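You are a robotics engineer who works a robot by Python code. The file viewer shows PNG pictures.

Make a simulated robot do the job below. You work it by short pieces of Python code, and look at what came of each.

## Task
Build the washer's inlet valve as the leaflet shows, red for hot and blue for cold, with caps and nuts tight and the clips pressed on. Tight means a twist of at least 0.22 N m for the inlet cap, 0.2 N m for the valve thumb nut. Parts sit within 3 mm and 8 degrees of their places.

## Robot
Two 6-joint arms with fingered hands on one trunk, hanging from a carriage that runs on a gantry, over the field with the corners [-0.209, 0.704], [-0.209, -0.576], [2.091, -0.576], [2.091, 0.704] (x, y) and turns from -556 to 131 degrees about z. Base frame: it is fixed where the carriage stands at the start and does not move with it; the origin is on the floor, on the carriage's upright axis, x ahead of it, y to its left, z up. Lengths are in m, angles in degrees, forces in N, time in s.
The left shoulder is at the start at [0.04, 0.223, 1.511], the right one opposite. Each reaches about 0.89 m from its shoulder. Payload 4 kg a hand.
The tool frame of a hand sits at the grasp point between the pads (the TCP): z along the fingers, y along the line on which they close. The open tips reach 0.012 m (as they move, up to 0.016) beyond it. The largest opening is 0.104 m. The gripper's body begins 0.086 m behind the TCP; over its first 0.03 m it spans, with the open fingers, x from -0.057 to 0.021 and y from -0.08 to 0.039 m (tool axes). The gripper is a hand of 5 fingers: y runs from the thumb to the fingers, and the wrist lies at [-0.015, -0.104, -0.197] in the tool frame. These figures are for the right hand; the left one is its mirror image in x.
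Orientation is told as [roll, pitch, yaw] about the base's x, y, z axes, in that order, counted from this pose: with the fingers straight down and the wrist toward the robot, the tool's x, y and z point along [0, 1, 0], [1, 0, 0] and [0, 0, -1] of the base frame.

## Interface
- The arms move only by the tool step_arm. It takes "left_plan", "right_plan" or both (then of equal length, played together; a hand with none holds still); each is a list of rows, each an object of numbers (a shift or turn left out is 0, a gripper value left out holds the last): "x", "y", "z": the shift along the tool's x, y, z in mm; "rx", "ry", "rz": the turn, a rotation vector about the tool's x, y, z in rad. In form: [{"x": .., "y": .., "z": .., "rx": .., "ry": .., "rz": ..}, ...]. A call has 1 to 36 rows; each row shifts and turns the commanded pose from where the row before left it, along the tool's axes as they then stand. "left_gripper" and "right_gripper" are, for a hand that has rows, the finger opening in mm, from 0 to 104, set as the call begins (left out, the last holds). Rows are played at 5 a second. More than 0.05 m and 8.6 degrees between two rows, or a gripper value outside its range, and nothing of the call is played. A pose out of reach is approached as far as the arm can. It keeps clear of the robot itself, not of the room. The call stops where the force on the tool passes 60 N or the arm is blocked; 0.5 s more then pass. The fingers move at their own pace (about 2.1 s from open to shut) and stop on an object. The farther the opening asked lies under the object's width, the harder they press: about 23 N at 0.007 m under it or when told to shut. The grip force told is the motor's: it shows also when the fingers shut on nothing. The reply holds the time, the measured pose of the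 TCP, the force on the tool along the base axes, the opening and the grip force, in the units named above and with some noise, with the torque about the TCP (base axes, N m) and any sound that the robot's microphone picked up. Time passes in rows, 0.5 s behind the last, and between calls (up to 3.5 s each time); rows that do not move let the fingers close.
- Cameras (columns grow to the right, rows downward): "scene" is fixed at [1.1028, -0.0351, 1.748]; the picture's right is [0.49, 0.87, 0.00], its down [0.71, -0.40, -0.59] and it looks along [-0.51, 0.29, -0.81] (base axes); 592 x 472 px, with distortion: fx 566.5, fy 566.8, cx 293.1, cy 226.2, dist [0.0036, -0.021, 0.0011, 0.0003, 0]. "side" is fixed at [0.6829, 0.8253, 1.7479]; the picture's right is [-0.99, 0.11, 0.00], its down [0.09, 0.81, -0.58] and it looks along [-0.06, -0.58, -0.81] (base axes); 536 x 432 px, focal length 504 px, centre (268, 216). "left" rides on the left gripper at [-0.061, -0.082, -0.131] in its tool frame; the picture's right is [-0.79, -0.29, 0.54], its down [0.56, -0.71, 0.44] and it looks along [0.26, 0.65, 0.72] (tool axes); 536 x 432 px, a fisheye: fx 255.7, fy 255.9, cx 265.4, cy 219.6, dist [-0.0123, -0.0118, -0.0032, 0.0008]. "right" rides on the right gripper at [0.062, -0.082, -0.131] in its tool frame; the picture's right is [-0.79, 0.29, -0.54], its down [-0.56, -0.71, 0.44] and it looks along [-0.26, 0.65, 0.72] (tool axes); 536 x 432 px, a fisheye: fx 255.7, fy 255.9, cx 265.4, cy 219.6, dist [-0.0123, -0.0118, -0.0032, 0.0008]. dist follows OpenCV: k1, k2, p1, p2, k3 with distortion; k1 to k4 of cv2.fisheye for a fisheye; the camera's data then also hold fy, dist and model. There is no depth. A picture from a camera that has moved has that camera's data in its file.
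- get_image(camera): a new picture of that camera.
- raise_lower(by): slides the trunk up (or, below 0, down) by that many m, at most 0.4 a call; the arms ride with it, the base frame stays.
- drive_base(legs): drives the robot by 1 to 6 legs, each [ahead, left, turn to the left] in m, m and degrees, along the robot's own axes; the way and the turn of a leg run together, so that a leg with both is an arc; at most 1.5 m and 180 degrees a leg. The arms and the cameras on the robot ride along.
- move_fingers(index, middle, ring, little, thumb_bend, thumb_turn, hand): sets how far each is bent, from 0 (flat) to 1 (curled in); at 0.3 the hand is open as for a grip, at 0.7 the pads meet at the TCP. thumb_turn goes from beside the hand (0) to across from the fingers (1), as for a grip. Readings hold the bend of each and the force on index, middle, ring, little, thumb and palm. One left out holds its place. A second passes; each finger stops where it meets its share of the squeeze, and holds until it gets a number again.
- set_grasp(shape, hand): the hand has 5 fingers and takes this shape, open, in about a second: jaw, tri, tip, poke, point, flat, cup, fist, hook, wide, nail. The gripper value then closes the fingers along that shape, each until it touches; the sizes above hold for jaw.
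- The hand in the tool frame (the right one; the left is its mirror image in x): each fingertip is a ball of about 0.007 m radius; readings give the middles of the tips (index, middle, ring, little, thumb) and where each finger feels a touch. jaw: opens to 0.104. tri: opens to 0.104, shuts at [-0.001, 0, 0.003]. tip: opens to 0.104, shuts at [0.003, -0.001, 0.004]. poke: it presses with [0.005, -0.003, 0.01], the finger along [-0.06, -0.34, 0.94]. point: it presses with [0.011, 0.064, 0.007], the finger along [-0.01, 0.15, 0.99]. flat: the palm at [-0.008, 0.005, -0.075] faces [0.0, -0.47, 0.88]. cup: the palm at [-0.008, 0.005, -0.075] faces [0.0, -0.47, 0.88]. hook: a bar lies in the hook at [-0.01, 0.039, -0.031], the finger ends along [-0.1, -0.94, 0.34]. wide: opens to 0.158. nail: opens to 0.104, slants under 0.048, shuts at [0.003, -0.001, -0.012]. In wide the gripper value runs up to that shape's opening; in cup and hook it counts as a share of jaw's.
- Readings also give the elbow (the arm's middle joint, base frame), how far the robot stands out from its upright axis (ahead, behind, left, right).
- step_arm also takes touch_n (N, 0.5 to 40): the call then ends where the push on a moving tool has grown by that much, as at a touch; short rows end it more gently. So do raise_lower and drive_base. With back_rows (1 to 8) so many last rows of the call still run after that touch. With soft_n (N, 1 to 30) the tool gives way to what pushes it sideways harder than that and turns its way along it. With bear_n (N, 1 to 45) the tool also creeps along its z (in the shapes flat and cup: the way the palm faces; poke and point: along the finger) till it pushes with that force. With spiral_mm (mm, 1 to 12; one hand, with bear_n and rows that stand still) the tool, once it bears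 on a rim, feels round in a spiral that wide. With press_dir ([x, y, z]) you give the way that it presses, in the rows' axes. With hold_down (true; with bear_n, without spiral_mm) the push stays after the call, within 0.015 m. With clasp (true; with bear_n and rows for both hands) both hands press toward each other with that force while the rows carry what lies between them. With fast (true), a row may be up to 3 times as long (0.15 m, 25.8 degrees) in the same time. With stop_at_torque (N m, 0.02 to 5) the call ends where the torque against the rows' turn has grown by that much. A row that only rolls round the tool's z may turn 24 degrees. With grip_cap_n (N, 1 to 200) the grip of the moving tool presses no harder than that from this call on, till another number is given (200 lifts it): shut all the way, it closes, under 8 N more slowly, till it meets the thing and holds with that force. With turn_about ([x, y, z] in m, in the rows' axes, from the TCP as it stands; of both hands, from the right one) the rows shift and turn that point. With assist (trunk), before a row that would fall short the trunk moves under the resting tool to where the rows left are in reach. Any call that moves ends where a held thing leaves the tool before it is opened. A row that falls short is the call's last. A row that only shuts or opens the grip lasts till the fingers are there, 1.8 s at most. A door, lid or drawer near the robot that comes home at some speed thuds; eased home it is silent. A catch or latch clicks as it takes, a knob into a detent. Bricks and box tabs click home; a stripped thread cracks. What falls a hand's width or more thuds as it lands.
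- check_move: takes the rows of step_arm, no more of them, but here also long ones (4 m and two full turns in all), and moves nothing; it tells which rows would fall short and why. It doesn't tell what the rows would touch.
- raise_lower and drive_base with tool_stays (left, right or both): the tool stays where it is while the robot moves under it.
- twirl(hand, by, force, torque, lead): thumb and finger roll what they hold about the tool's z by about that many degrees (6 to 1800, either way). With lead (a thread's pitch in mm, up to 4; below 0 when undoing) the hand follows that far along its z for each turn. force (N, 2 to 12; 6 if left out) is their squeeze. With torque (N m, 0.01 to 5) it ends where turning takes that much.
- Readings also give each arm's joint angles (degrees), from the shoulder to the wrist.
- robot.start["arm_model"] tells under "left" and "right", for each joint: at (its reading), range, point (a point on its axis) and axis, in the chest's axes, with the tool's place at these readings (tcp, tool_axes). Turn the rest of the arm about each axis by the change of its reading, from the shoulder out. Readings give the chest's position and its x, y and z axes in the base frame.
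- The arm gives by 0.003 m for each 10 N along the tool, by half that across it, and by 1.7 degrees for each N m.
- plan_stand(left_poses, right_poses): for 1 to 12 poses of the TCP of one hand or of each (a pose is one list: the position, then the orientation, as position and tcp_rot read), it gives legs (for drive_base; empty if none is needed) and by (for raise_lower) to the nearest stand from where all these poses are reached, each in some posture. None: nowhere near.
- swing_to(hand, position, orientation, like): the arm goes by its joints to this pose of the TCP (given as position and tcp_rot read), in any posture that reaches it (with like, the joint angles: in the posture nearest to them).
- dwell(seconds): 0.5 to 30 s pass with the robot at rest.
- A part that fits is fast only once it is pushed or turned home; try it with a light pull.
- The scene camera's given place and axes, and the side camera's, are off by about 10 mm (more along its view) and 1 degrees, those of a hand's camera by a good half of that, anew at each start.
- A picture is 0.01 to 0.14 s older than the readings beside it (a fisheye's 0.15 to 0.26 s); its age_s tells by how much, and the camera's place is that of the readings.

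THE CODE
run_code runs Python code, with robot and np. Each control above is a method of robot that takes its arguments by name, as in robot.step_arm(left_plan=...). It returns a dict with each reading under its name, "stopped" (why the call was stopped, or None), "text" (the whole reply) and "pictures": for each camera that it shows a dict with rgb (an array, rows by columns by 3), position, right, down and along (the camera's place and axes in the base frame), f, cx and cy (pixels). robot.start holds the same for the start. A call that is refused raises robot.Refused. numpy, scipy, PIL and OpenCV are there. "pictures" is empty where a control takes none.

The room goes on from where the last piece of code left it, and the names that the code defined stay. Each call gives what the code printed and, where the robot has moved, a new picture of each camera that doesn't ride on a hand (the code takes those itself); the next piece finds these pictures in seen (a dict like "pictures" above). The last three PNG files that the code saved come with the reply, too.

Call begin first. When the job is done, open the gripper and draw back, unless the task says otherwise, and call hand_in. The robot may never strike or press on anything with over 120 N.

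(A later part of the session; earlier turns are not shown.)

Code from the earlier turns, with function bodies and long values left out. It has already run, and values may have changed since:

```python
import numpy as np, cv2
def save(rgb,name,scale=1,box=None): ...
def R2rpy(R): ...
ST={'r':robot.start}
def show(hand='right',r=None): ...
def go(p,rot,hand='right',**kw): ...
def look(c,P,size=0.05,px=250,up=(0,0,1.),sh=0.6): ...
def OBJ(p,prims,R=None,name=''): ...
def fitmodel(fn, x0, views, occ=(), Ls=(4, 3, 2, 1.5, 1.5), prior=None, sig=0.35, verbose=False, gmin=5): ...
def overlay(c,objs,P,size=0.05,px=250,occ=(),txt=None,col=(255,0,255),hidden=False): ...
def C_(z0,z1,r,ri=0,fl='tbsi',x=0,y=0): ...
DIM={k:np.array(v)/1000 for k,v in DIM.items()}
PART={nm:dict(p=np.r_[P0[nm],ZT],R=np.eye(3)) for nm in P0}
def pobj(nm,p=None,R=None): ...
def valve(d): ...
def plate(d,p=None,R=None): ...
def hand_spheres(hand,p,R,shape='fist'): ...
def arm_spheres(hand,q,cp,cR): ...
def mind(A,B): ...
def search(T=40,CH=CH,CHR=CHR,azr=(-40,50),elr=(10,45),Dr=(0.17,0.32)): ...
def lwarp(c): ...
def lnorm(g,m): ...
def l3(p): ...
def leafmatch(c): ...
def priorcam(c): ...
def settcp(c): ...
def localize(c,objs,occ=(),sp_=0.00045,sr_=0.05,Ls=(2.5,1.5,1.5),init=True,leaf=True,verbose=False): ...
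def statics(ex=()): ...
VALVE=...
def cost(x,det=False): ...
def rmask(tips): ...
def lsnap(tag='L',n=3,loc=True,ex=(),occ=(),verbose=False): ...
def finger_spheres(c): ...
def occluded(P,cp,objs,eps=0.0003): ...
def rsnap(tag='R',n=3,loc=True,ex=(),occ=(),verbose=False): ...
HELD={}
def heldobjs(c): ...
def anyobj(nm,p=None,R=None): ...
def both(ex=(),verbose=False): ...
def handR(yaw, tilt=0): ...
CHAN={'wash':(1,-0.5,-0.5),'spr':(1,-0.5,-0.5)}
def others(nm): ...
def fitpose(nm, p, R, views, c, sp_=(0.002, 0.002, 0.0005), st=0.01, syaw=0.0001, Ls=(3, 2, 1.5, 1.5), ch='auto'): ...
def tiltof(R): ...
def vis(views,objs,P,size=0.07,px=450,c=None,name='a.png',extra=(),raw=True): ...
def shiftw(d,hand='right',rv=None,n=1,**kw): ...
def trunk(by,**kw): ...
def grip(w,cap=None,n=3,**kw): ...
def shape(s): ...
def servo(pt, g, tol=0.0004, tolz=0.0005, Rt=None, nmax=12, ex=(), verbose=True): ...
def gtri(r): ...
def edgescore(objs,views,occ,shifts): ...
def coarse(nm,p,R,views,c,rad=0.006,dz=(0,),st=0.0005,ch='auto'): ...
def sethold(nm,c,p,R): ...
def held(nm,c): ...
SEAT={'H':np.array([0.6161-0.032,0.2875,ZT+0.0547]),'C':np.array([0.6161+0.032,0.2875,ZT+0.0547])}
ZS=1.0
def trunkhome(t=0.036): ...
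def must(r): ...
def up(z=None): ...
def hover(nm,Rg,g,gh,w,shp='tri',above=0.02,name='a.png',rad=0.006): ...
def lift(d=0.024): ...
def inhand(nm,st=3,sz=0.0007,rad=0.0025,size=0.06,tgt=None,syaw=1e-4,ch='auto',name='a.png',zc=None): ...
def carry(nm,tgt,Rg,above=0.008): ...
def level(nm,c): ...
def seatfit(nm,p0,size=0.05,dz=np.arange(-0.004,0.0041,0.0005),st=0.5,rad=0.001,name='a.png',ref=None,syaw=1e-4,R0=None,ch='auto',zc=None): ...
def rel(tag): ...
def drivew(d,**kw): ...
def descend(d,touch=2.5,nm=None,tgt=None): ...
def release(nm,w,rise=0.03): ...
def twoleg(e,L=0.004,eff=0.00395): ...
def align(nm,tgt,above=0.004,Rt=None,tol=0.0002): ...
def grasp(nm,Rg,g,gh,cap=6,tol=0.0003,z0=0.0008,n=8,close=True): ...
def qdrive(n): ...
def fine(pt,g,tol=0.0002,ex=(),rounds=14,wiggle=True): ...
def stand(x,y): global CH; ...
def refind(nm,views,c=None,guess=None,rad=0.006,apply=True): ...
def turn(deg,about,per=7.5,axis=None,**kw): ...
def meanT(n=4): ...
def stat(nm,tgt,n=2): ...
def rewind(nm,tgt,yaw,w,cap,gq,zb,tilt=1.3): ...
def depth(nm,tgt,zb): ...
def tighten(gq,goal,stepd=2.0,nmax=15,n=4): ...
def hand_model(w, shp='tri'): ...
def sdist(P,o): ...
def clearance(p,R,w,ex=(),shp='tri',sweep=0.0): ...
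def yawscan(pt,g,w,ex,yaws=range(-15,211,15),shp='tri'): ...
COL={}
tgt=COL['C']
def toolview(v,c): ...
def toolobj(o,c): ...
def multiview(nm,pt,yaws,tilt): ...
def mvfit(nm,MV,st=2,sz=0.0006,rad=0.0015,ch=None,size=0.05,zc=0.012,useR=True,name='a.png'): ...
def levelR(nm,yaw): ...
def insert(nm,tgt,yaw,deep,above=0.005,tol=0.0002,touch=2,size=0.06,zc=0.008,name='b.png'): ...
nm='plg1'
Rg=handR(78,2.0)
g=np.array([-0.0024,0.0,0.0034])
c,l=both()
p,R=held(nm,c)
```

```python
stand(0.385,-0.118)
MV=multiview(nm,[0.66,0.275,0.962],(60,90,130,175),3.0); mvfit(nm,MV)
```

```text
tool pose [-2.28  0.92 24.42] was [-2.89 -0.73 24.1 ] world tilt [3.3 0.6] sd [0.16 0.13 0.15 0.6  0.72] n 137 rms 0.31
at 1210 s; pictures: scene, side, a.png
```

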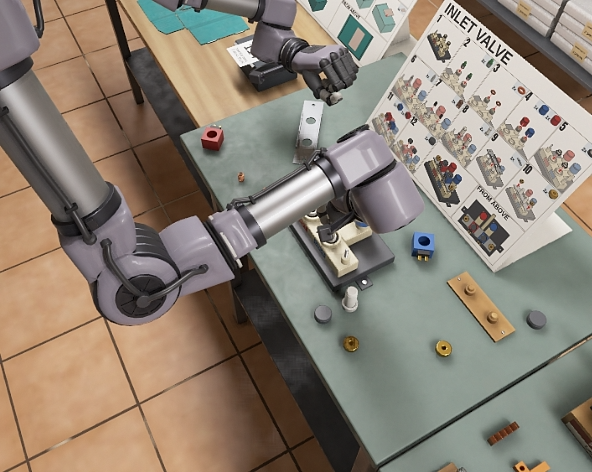

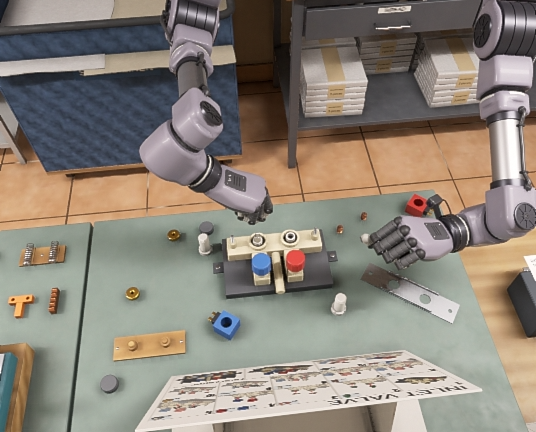

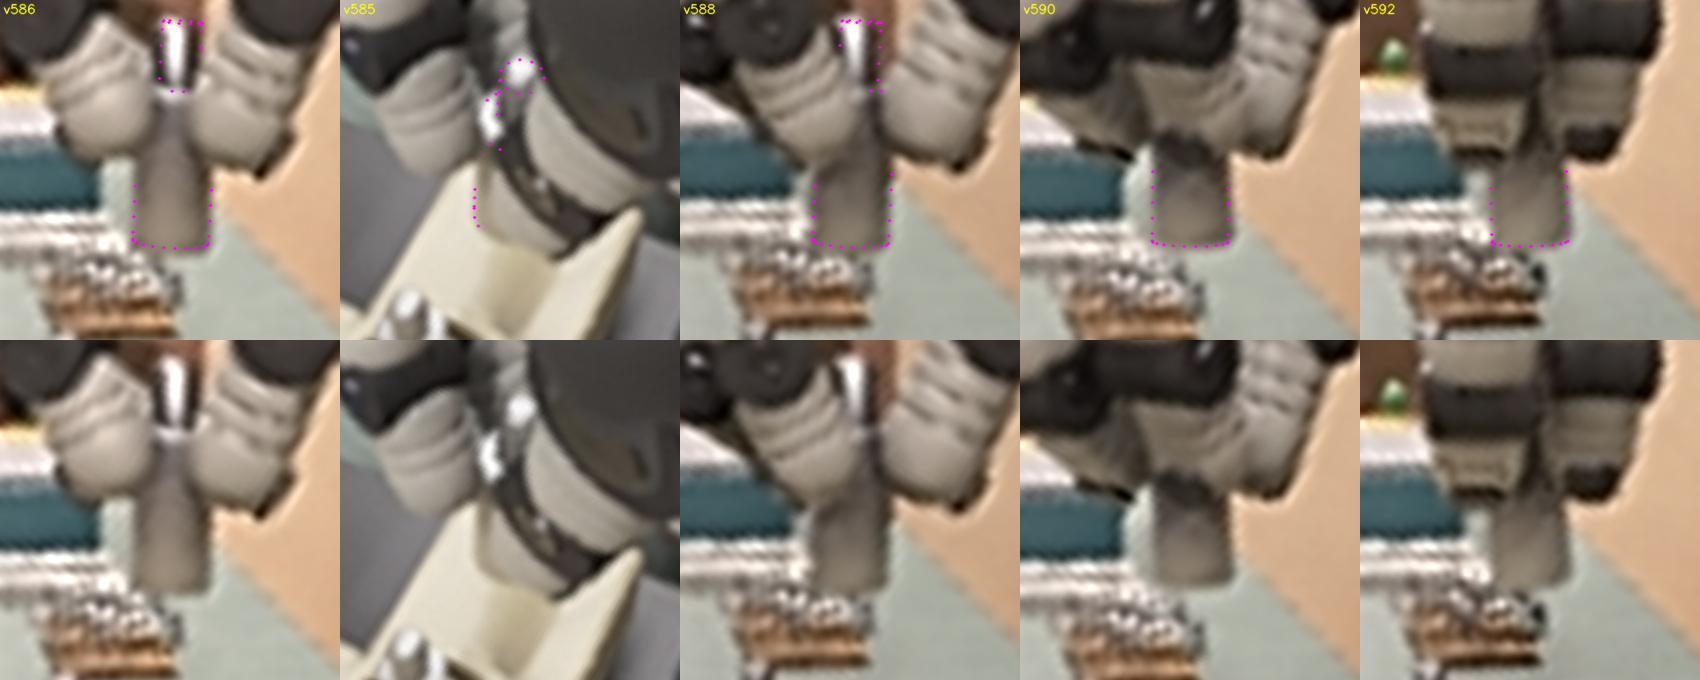

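```python
tgt=COL['H']; Rp=levelR(nm,114); print(clearance(tgt-[0,0,0.009]-Rp@HELD[nm][0],Rp,26))
insert(nm,tgt,114,0.0105)
```

```text
(np.float64(8.1), 'valve')
rpy [ -1.2  -0.2 114. ]
fine [[1.24, -0.67], [-0.09, -1.0], [1.01, 0.04], [-0.09, -0.03]] -> [-0.09 -0.03 -0.53]
STOPPED: the force on the tool changed by as much as was asked; the commanded pose is now the measured one
F [-0.18, -0.09, 1.53] ff [2.2, 5.8, 0.1, 0.1, 6.8, 0.0] bottom-tgt [ 0.03  0.31 -9.28]
at 1220 s; pictures: scene, side, b.png
```

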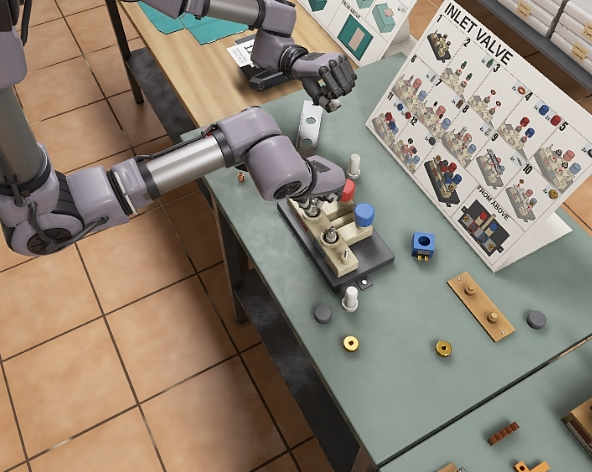

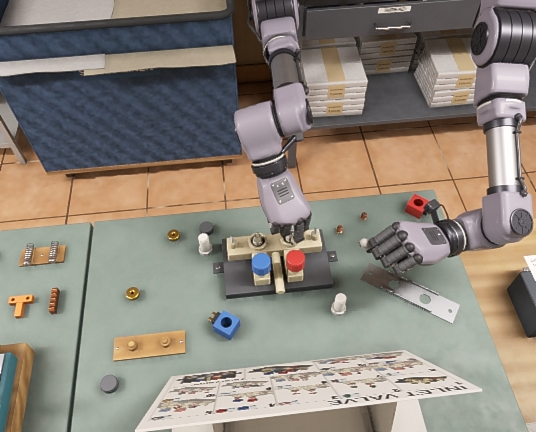

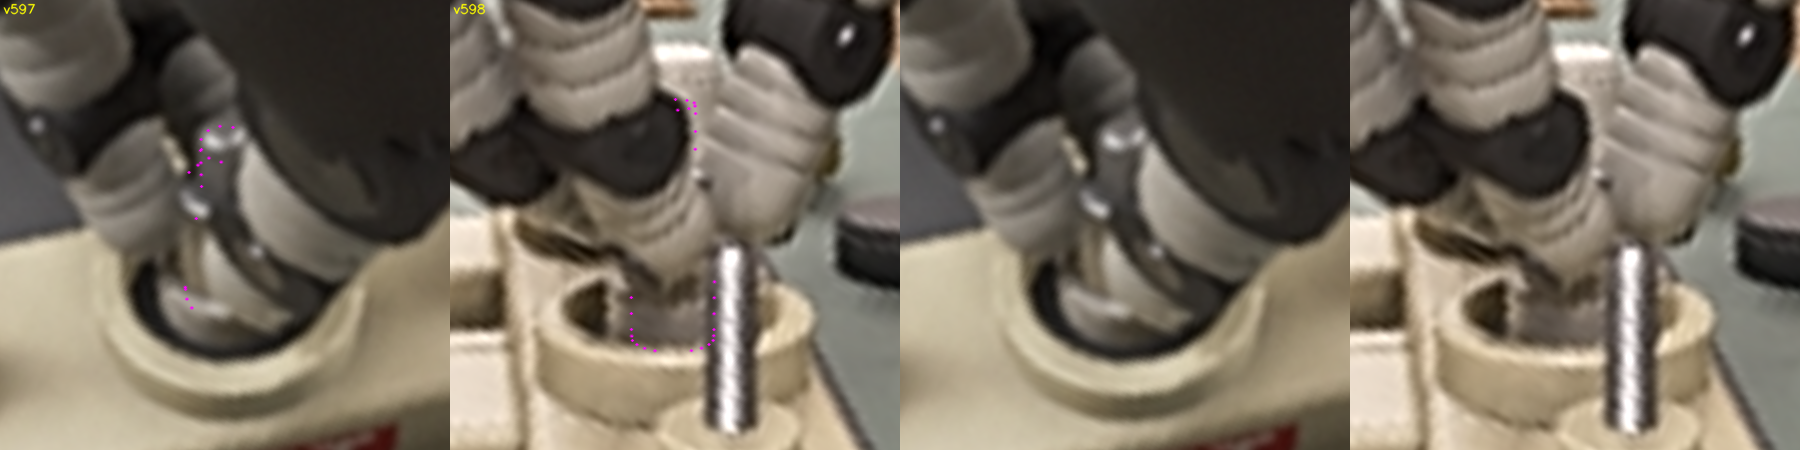

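```python
release(nm,26,0.02); shiftw([0,0,0.02]); trunkhome()
c,l,p,R=seatfit(nm,COL['H']-[0,0,0.009],dz=np.arange(-0.001,0.0011,0.0005),size=0.06)
Vp=[c,l]
for (x,y,z,yaw) in ((0.62,0.29,0.975,110),(0.665,0.29,0.975,90),(0.64,0.30,0.975,150),(0.66,0.30,0.975,55)):
    if go([x,y,z],handR(yaw,0)) is not None: Vp.append(rsnap(ex=('plg1','plg2')))
for n in ('plg1','plg2'):
    p,R,inf=fitpose(n,PART[n]['p'],np.eye(3),Vp,None,sp_=(0.001,0.001,0.001),st=2,Ls=(2,1.5,1.2))
    print(n,p,tiltof(R),inf['sd'],inf['n'],inf['rms'],'top',p+R@[0,0,0.0338]); PART[n]['p']=p; PART[n]['R']=R
save(np.vstack([np.hstack([overlay(v,[pobj(n)],PART[n]['p']+[0,0,0.02],0.05,300,occ=[VALVE]) for v in Vp]) for n in ('plg1','plg2')]),'b.png')
```

```text
plg1 seat offset [0.37 0.02 0.51] tilt [-0.2 -0. ] n 89 rms 0.41
plg1 [0.5841 0.2877 0.9105] [-1.2 -0.5] [0.0531 0.0795 0.1606 0.4145 0.2792 0.0001] 328 0.36569277267184896 top [0.5834 0.2874 0.9443]
plg2 [0.6482 0.2891 0.9114] [ 0.8 -1.4] [0.0911 0.0886 0.1941 0.4654 0.4606 0.0001] 244 0.43004927696531553 top [0.6487 0.2883 0.9452]
at 1235 s; pictures: scene, side, a.png, b.png
```

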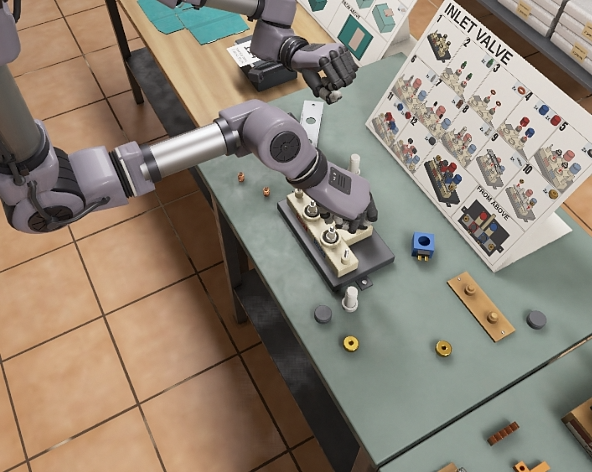

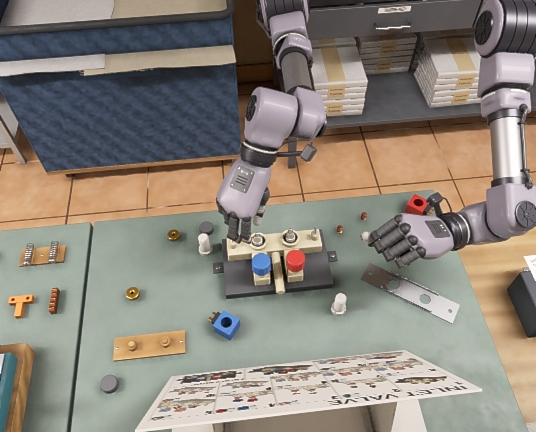

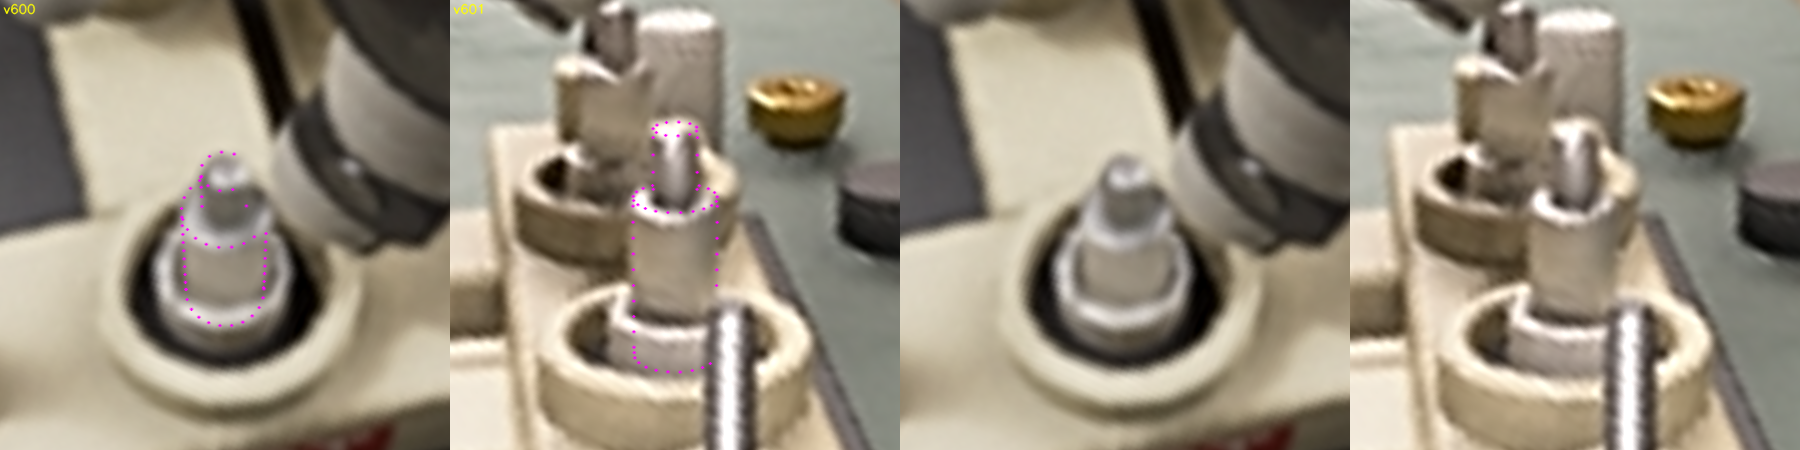

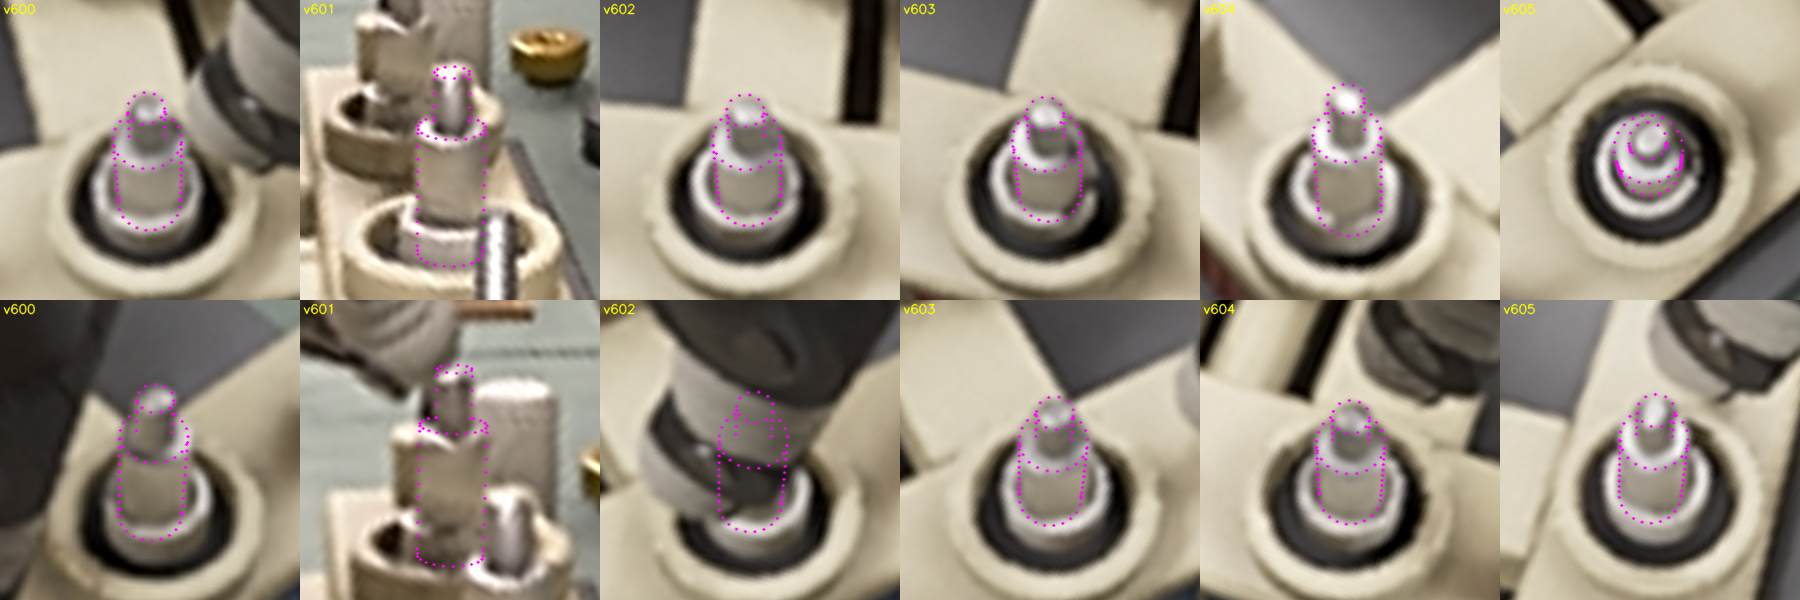

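```python
def pinobj(p): return OBJ(p,[C_(0.011,0.0242,0.0056,0,'ts'),C_(0.0242,0.0338,0.0029,0,'ts')])
PIN={}
for n,k in (('plg1','H'),('plg2','C')):
    p0=np.r_[COL[k][:2],0.9102]
    def oc(v): return [VALVE]+([finger_spheres(v)] if v is not Vp[1] else [finger_spheres(Vp[0])])+[pobj(m) for m in ('plg1','plg2') if m!=n]
    x,inf=fitmodel(lambda x,v:[pinobj(p0+x)],np.zeros(3),Vp,oc,(2,1.5,1.2),prior=[0.001,0.001,0.001])
    print(n,p0+x,(p0+x-SEAT[k])*1000,inf['sd']*1000,inf['n'],inf['rms']); PIN[k]=p0+x+[0,0,0.0338]
    PART[n]['p']=p0+x; PART[n]['R']=np.eye(3)
save(np.vstack([np.hstack([overlay(v,[pinobj(PART[n]['p'])],PART[n]['p']+[0,0,0.024],0.035,300,occ=[VALVE]) for v in Vp]) for n in ('plg1','plg2')]),'b.png')
print(PIN)
for n in ('spr1','spr2'):
    print(n); yawscan(PART[n]['p']+[0,0,0.012],np.array([-0.0024,0,0.0034]),24,(n,))
```

```text
plg1 [0.5836 0.2874 0.9106] [-0.4843 -0.1066 -4.149 ] [0.0631 0.0763 0.1561] 257 0.4220941286051267
plg2 [0.6486 0.2887 0.9106] [ 0.4668  1.2248 -4.0754] [0.0981 0.0927 0.212 ] 174 0.4367149197871467
{'H': array([0.5836, 0.2874, 0.9444]), 'C': array([0.6486, 0.2887, 0.9444])}
spr1
-15 4.2 valve | 0 5.7 valve | 15 5.2 valve | 30 5.9 valve | 45 8.8 valve | 60 12.1 valve | 75 12.3 valve | 90 9.2 valve | 105 8.9 valve | 120 13.7 valve | 135 15.4 valve | 150 17.7 valve | 165 11.1 valve | 180 6.3 valve | 195 5.6 valve | 210 7.6 valve | 
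spr2
-15 25.7 spr1 | 0 22.7 spr1 | 15 23.2 spr1 | 30 24.0 spr1 | 45 23.6 spr1 | 60 26.5 spr1 | 75 31.8 spr1 | 90 37.9 spr1 | 105 39.0 spr1 | 120 40.3 spr1 | 135 41.7 spr1 | 150 42.1 spr1 | 165 35.3 spr1 | 180 29.0 spr1 | 195 24.4 spr1 | 210 22.7 spr1 |
at 1235 s; pictures: b.png
```

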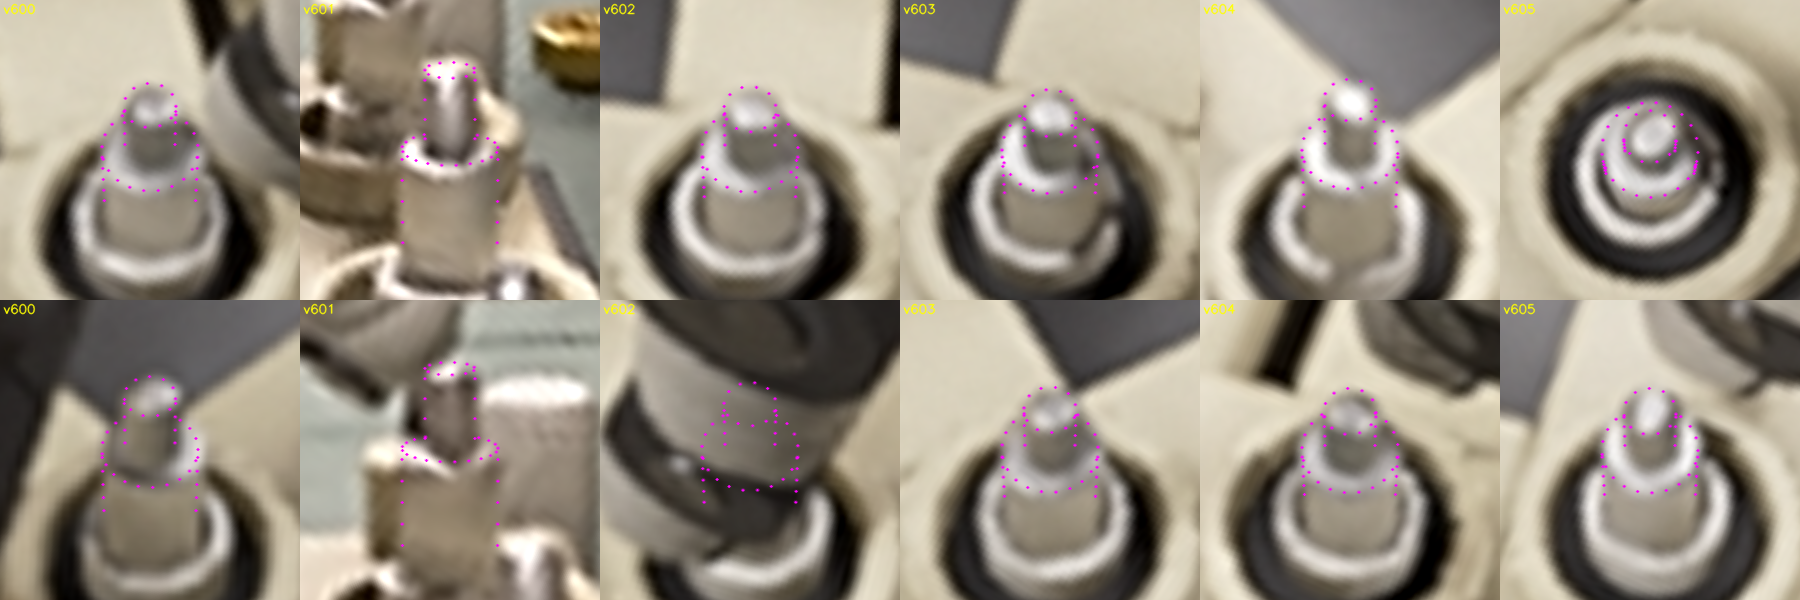

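```python
up(); must(go([0.66,0.27,ZS],handR(90,2))); stand(0.15,-0.16)
nm='spr2'; Rg=handR(90,2.5); g=np.array([-0.0024,0,0.0034])
c,l,inf=hover(nm,Rg,g,0.012,24,above=0.025)
```

```text
spr2 at [0.4148 0.223 ] moved [0.98 0.49] n 25 rms 0.22
at 1243 s; pictures: scene, side, a.png
```

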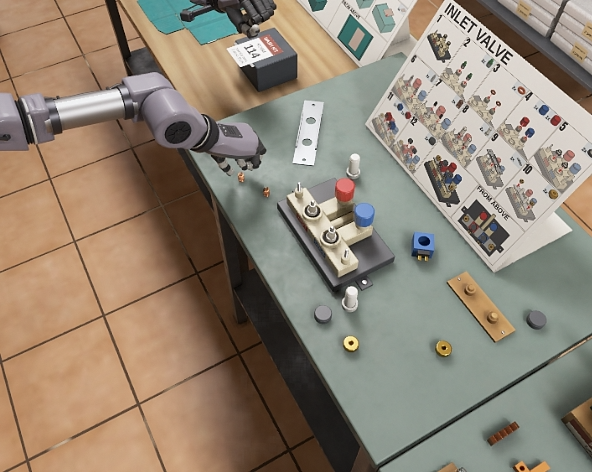

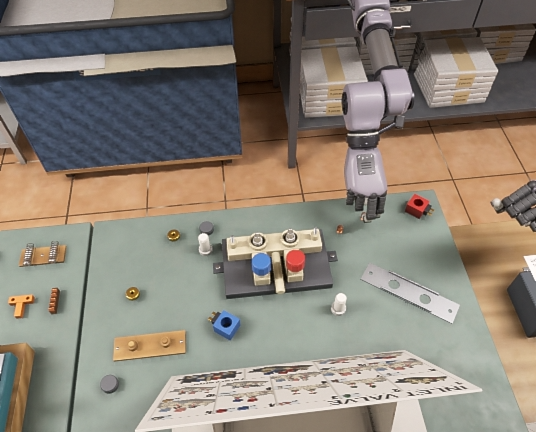

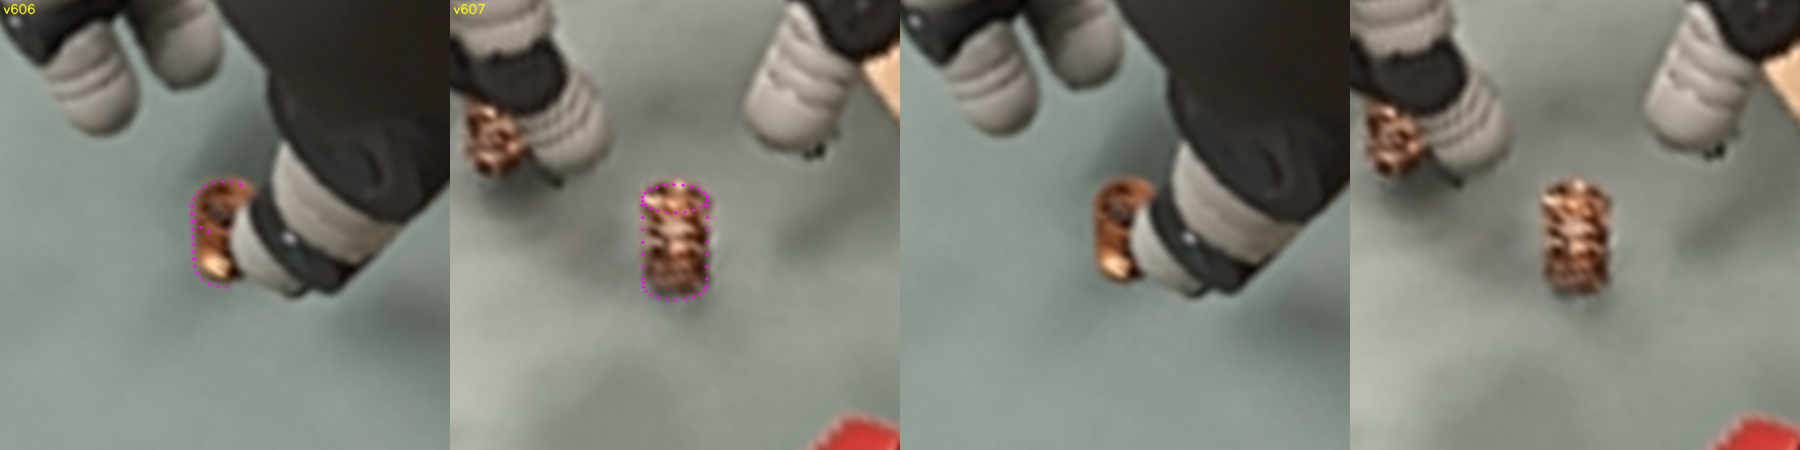

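```python
refind(nm,[c,l],c,rad=0.002)
g=np.array([-0.0024,-0.0005,0.0034])
c=grasp(nm,Rg,g,0.0125,cap=5,z0=0.0005); lift()
c,l=both(); p,R=held(nm,c)
vis([c,l],[anyobj(nm,p,R)],p+[0,0,0.01],0.06,c=c)
```

```text
spr2 at [0.4147 0.2227] moved [0.87 0.23] n 72 rms 0.31
fine [[-0.42, -0.7], [-1.79, 0.44], [-0.0, 0.62], [0.14, -0.56], [0.14, 0.59], [0.23, -0.59], [0.06, 0.6], [0.18, -0.59], [0.07, 0.65], [0.17, -0.54], [0.15, 0.57], [0.15, -0.59], [0.2, 0.5], [0.23, -0.61]] -> [ 0.18  0.5  -3.53]
right p [0.4107, 0.2222, 0.8746] rot [-0.2, -2.7, 90.4] F [0.5, 0.3, -0.4] T [-0.01, 0.01, 0.05] w 0.0031 gf 5.0 ff [2.2, 3.4, 0.1, 0.0, 5.0, 0.0] q [-15.3, -1.3, 0.0, 91.8, -1.1, -36.7, -0.6]
grasp pt err [0.27 0.17 0.29]
right p [0.4131, 0.2202, 0.9987] rot [-0.2, -2.7, 90.4] F [-0.6, 0.8, -0.2] T [0.02, 0.01, -0.01] w 0.0031 gf 4.8 ff [2.3, 3.6, 0.0, 0.0, 4.9, 0.1] q [-18.3, -1.8, 0.0, 117.3, -1.0, -59.3, -1.4]
at 1270 s; pictures: scene, side, a.png
```

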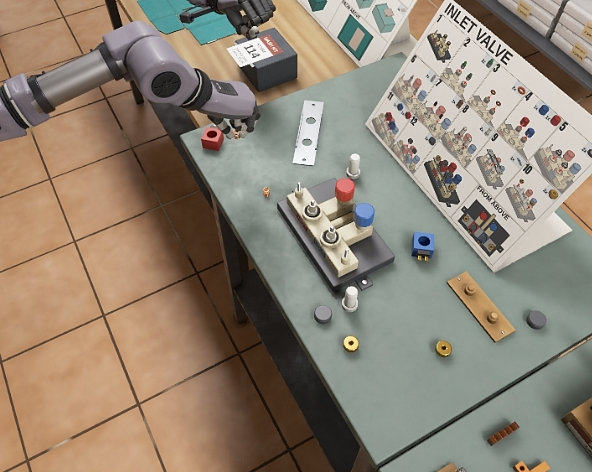

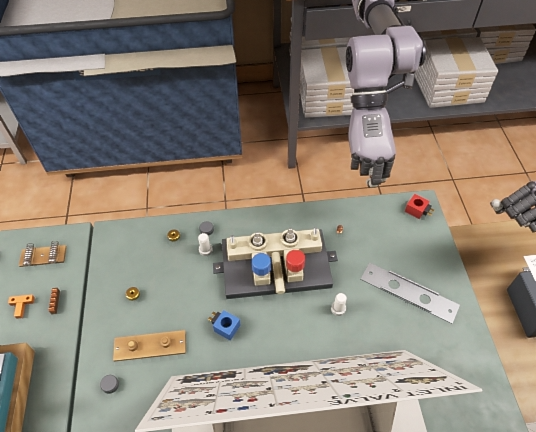

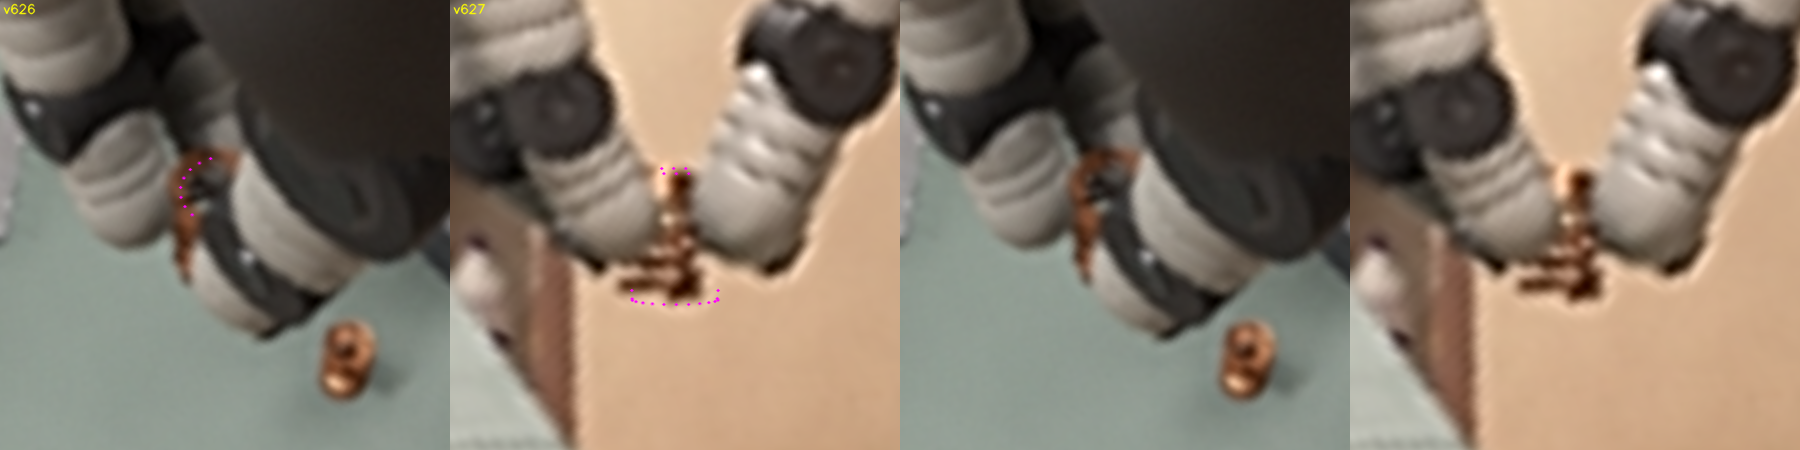

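```python
print(l['position'])
MV=multiview(nm,[0.42,0.27,0.92],(90,50,130,175),2.5); mvfit(nm,MV,rad=0.0024,ch=CHAN['spr'],zc=0.008,size=0.04,st=3)
```

```text
[0.1085 0.275  1.0203]
tool pose [-3.21  1.74 15.4 ] was [-2.64 -0.89 15.11] world tilt [ 0.5 -0.2] sd [0.4  0.43 0.32 2.3  1.83] n 32 rms 0.43
at 1279 s; pictures: scene, side, a.png
```

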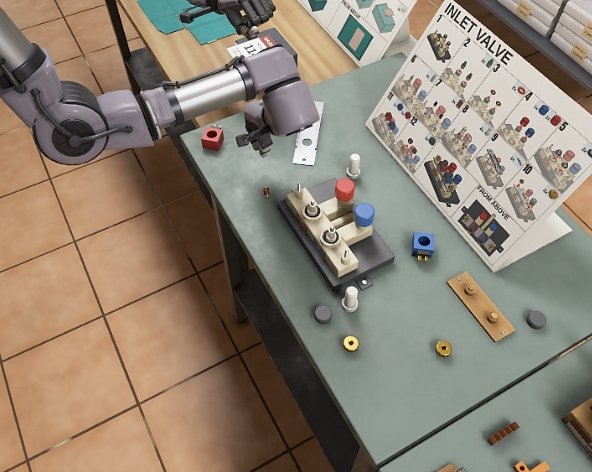

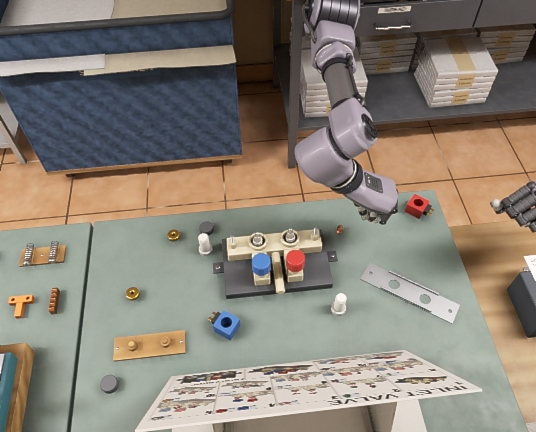

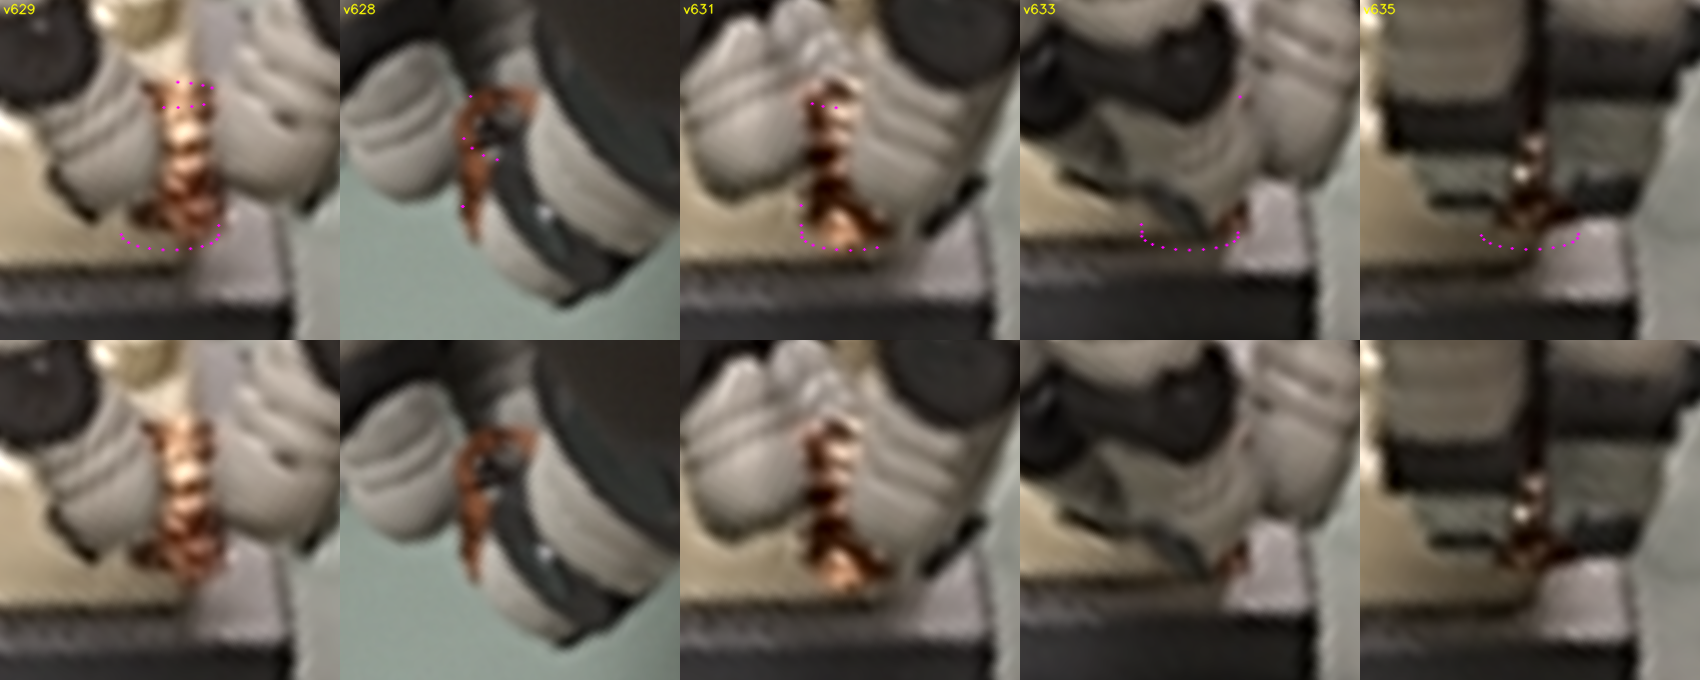

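```python
HELD[nm]=(np.array([-0.0025,0.0008,0.0145]),HELD[nm][1])
up(); MV=multiview(nm,[0.41,0.24,1.01],(175,135,90,70,45),3.0)
def mvshow(nm,MV,size=0.03,zc=0.005,px=340,name='a.png'):
    A=[];B=[]
    for c,l in MV:
        pw,Rw=held(nm,c); A.append(overlay(l,[anyobj(nm,pw,Rw)],pw+[0,0,zc],size,px,txt='yaw %.0f'%R2rpy(c['R'])[2])); B.append(look(l,pw+[0,0,zc],size,px)[0])
    save(np.vstack([np.hstack(A),np.hstack(B)]),name)
mvshow(nm,MV); print(np.array(MV[0][0]['tips'])*1000)
```

```text
SKIP [0.4071 0.2394 1.0244] [ 0. -3. 70.] right hand would fall short: row 3 (row 3: the arm would meet the robot's body; short by 0.0 m and 3.0 degrees; no clear posture reaches the last pose from here; it does with the tool turned by [-14.0
SKIP [0.4071 0.2407 1.0244] [ 0. -3. 45.] right hand would fall short: row 3, 4, 5, 6 (row 3: the arm would meet the robot's body; short by 0.0 m and 5.0 degrees; another posture of the arm reaches the last pose; with assist the robot looks f
[[  5.2   7.4   4.2]
 [-10.2   8.4   4.2]
 [-26.9  -4.6 -64. ]
 [-43.2  -7.3 -68.7]
 [ -0.2 -10.    2.7]]
at 1286 s; pictures: scene, side, a.png
```

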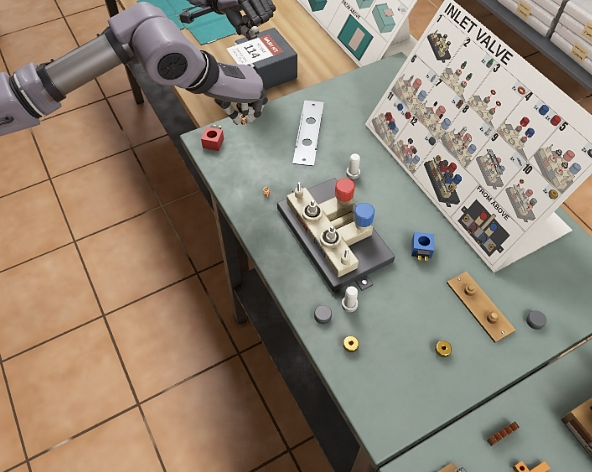

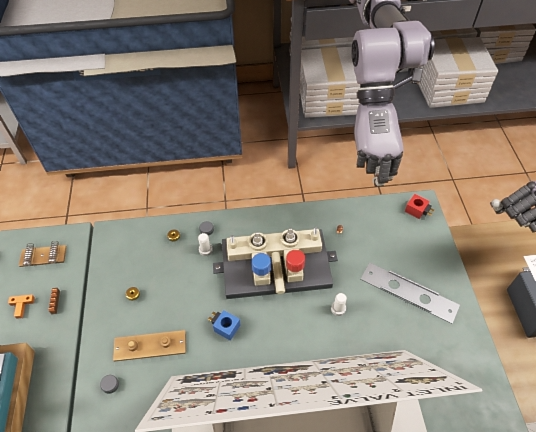

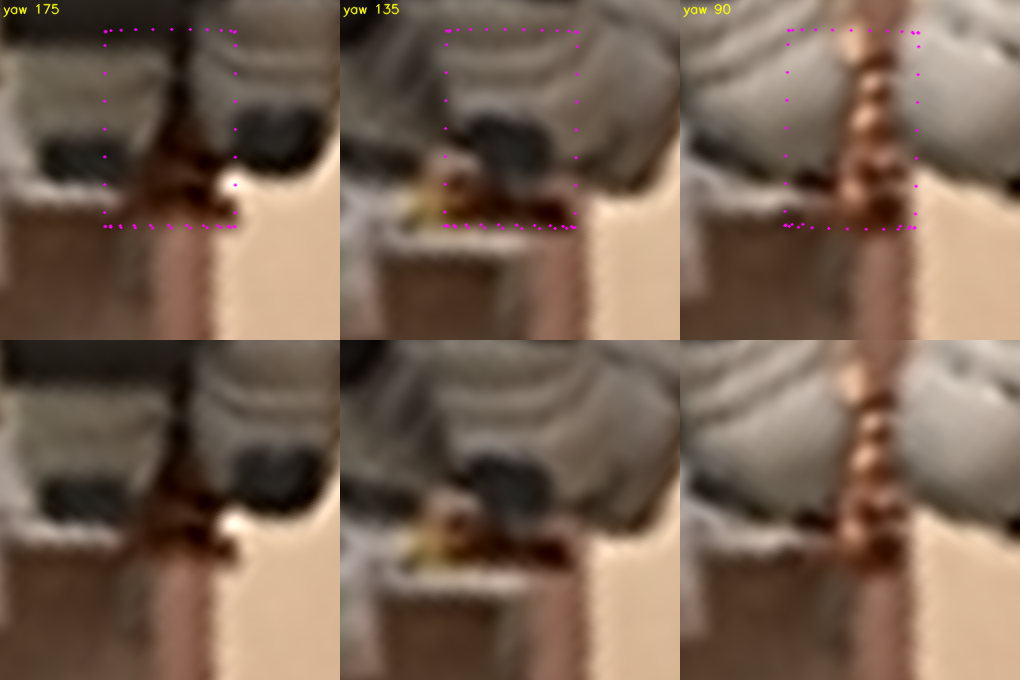

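```python
MV=multiview(nm,[0.44,0.205,1.005],(90,70,135,180,215),3.0); mvshow(nm,MV)
```

```text
SKIP [0.4427 0.2038 1.0194] [   0.   -3. -145.] right hand would fall short: row 4, 5 (row 4: joint 5 at its end (1 is at the shoulder); short by 0.001 m and 3.0 degrees; another posture of the arm reaches the last pose; with assist the robot looks
at 1293 s; pictures: scene, side, a.png
```

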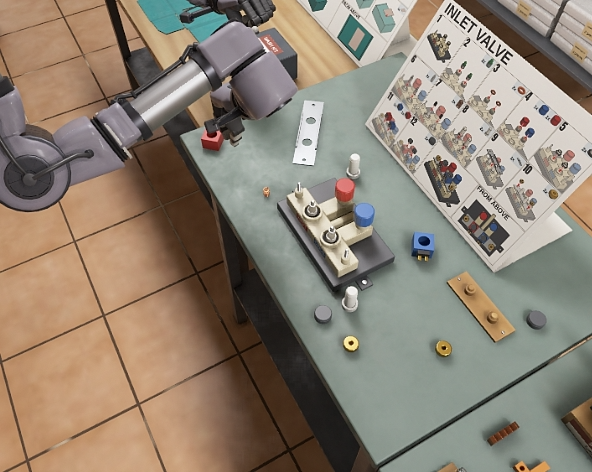

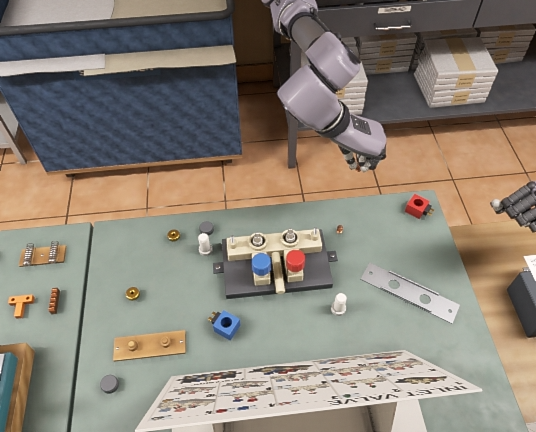

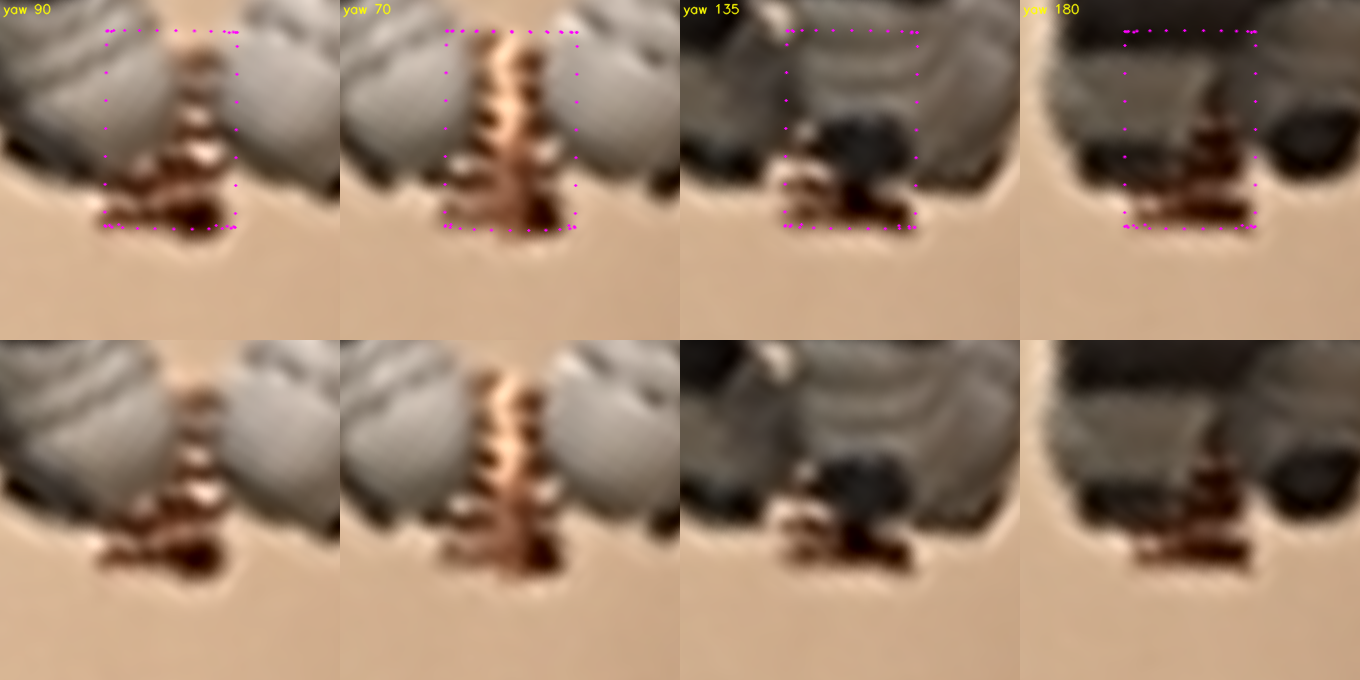

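```python
Rt=np.diag([1,-1,-1.]); HELD[nm]=(np.array([-0.0024,0.0014,0.0145]),Rt)
c=MV[0][0]; p,R=held(nm,c)
save(np.hstack([overlay(c,[OBJ(p,[C_(0,0.0165,0.0056,0.0039)],R)],p+[0,0,0.012],0.03,500),look(c,p+[0,0,0.012],0.03,500)[0]]),'b.png'); mvshow(nm,MV)
```

```text
at 1293 s; pictures: b.png, a.png
```

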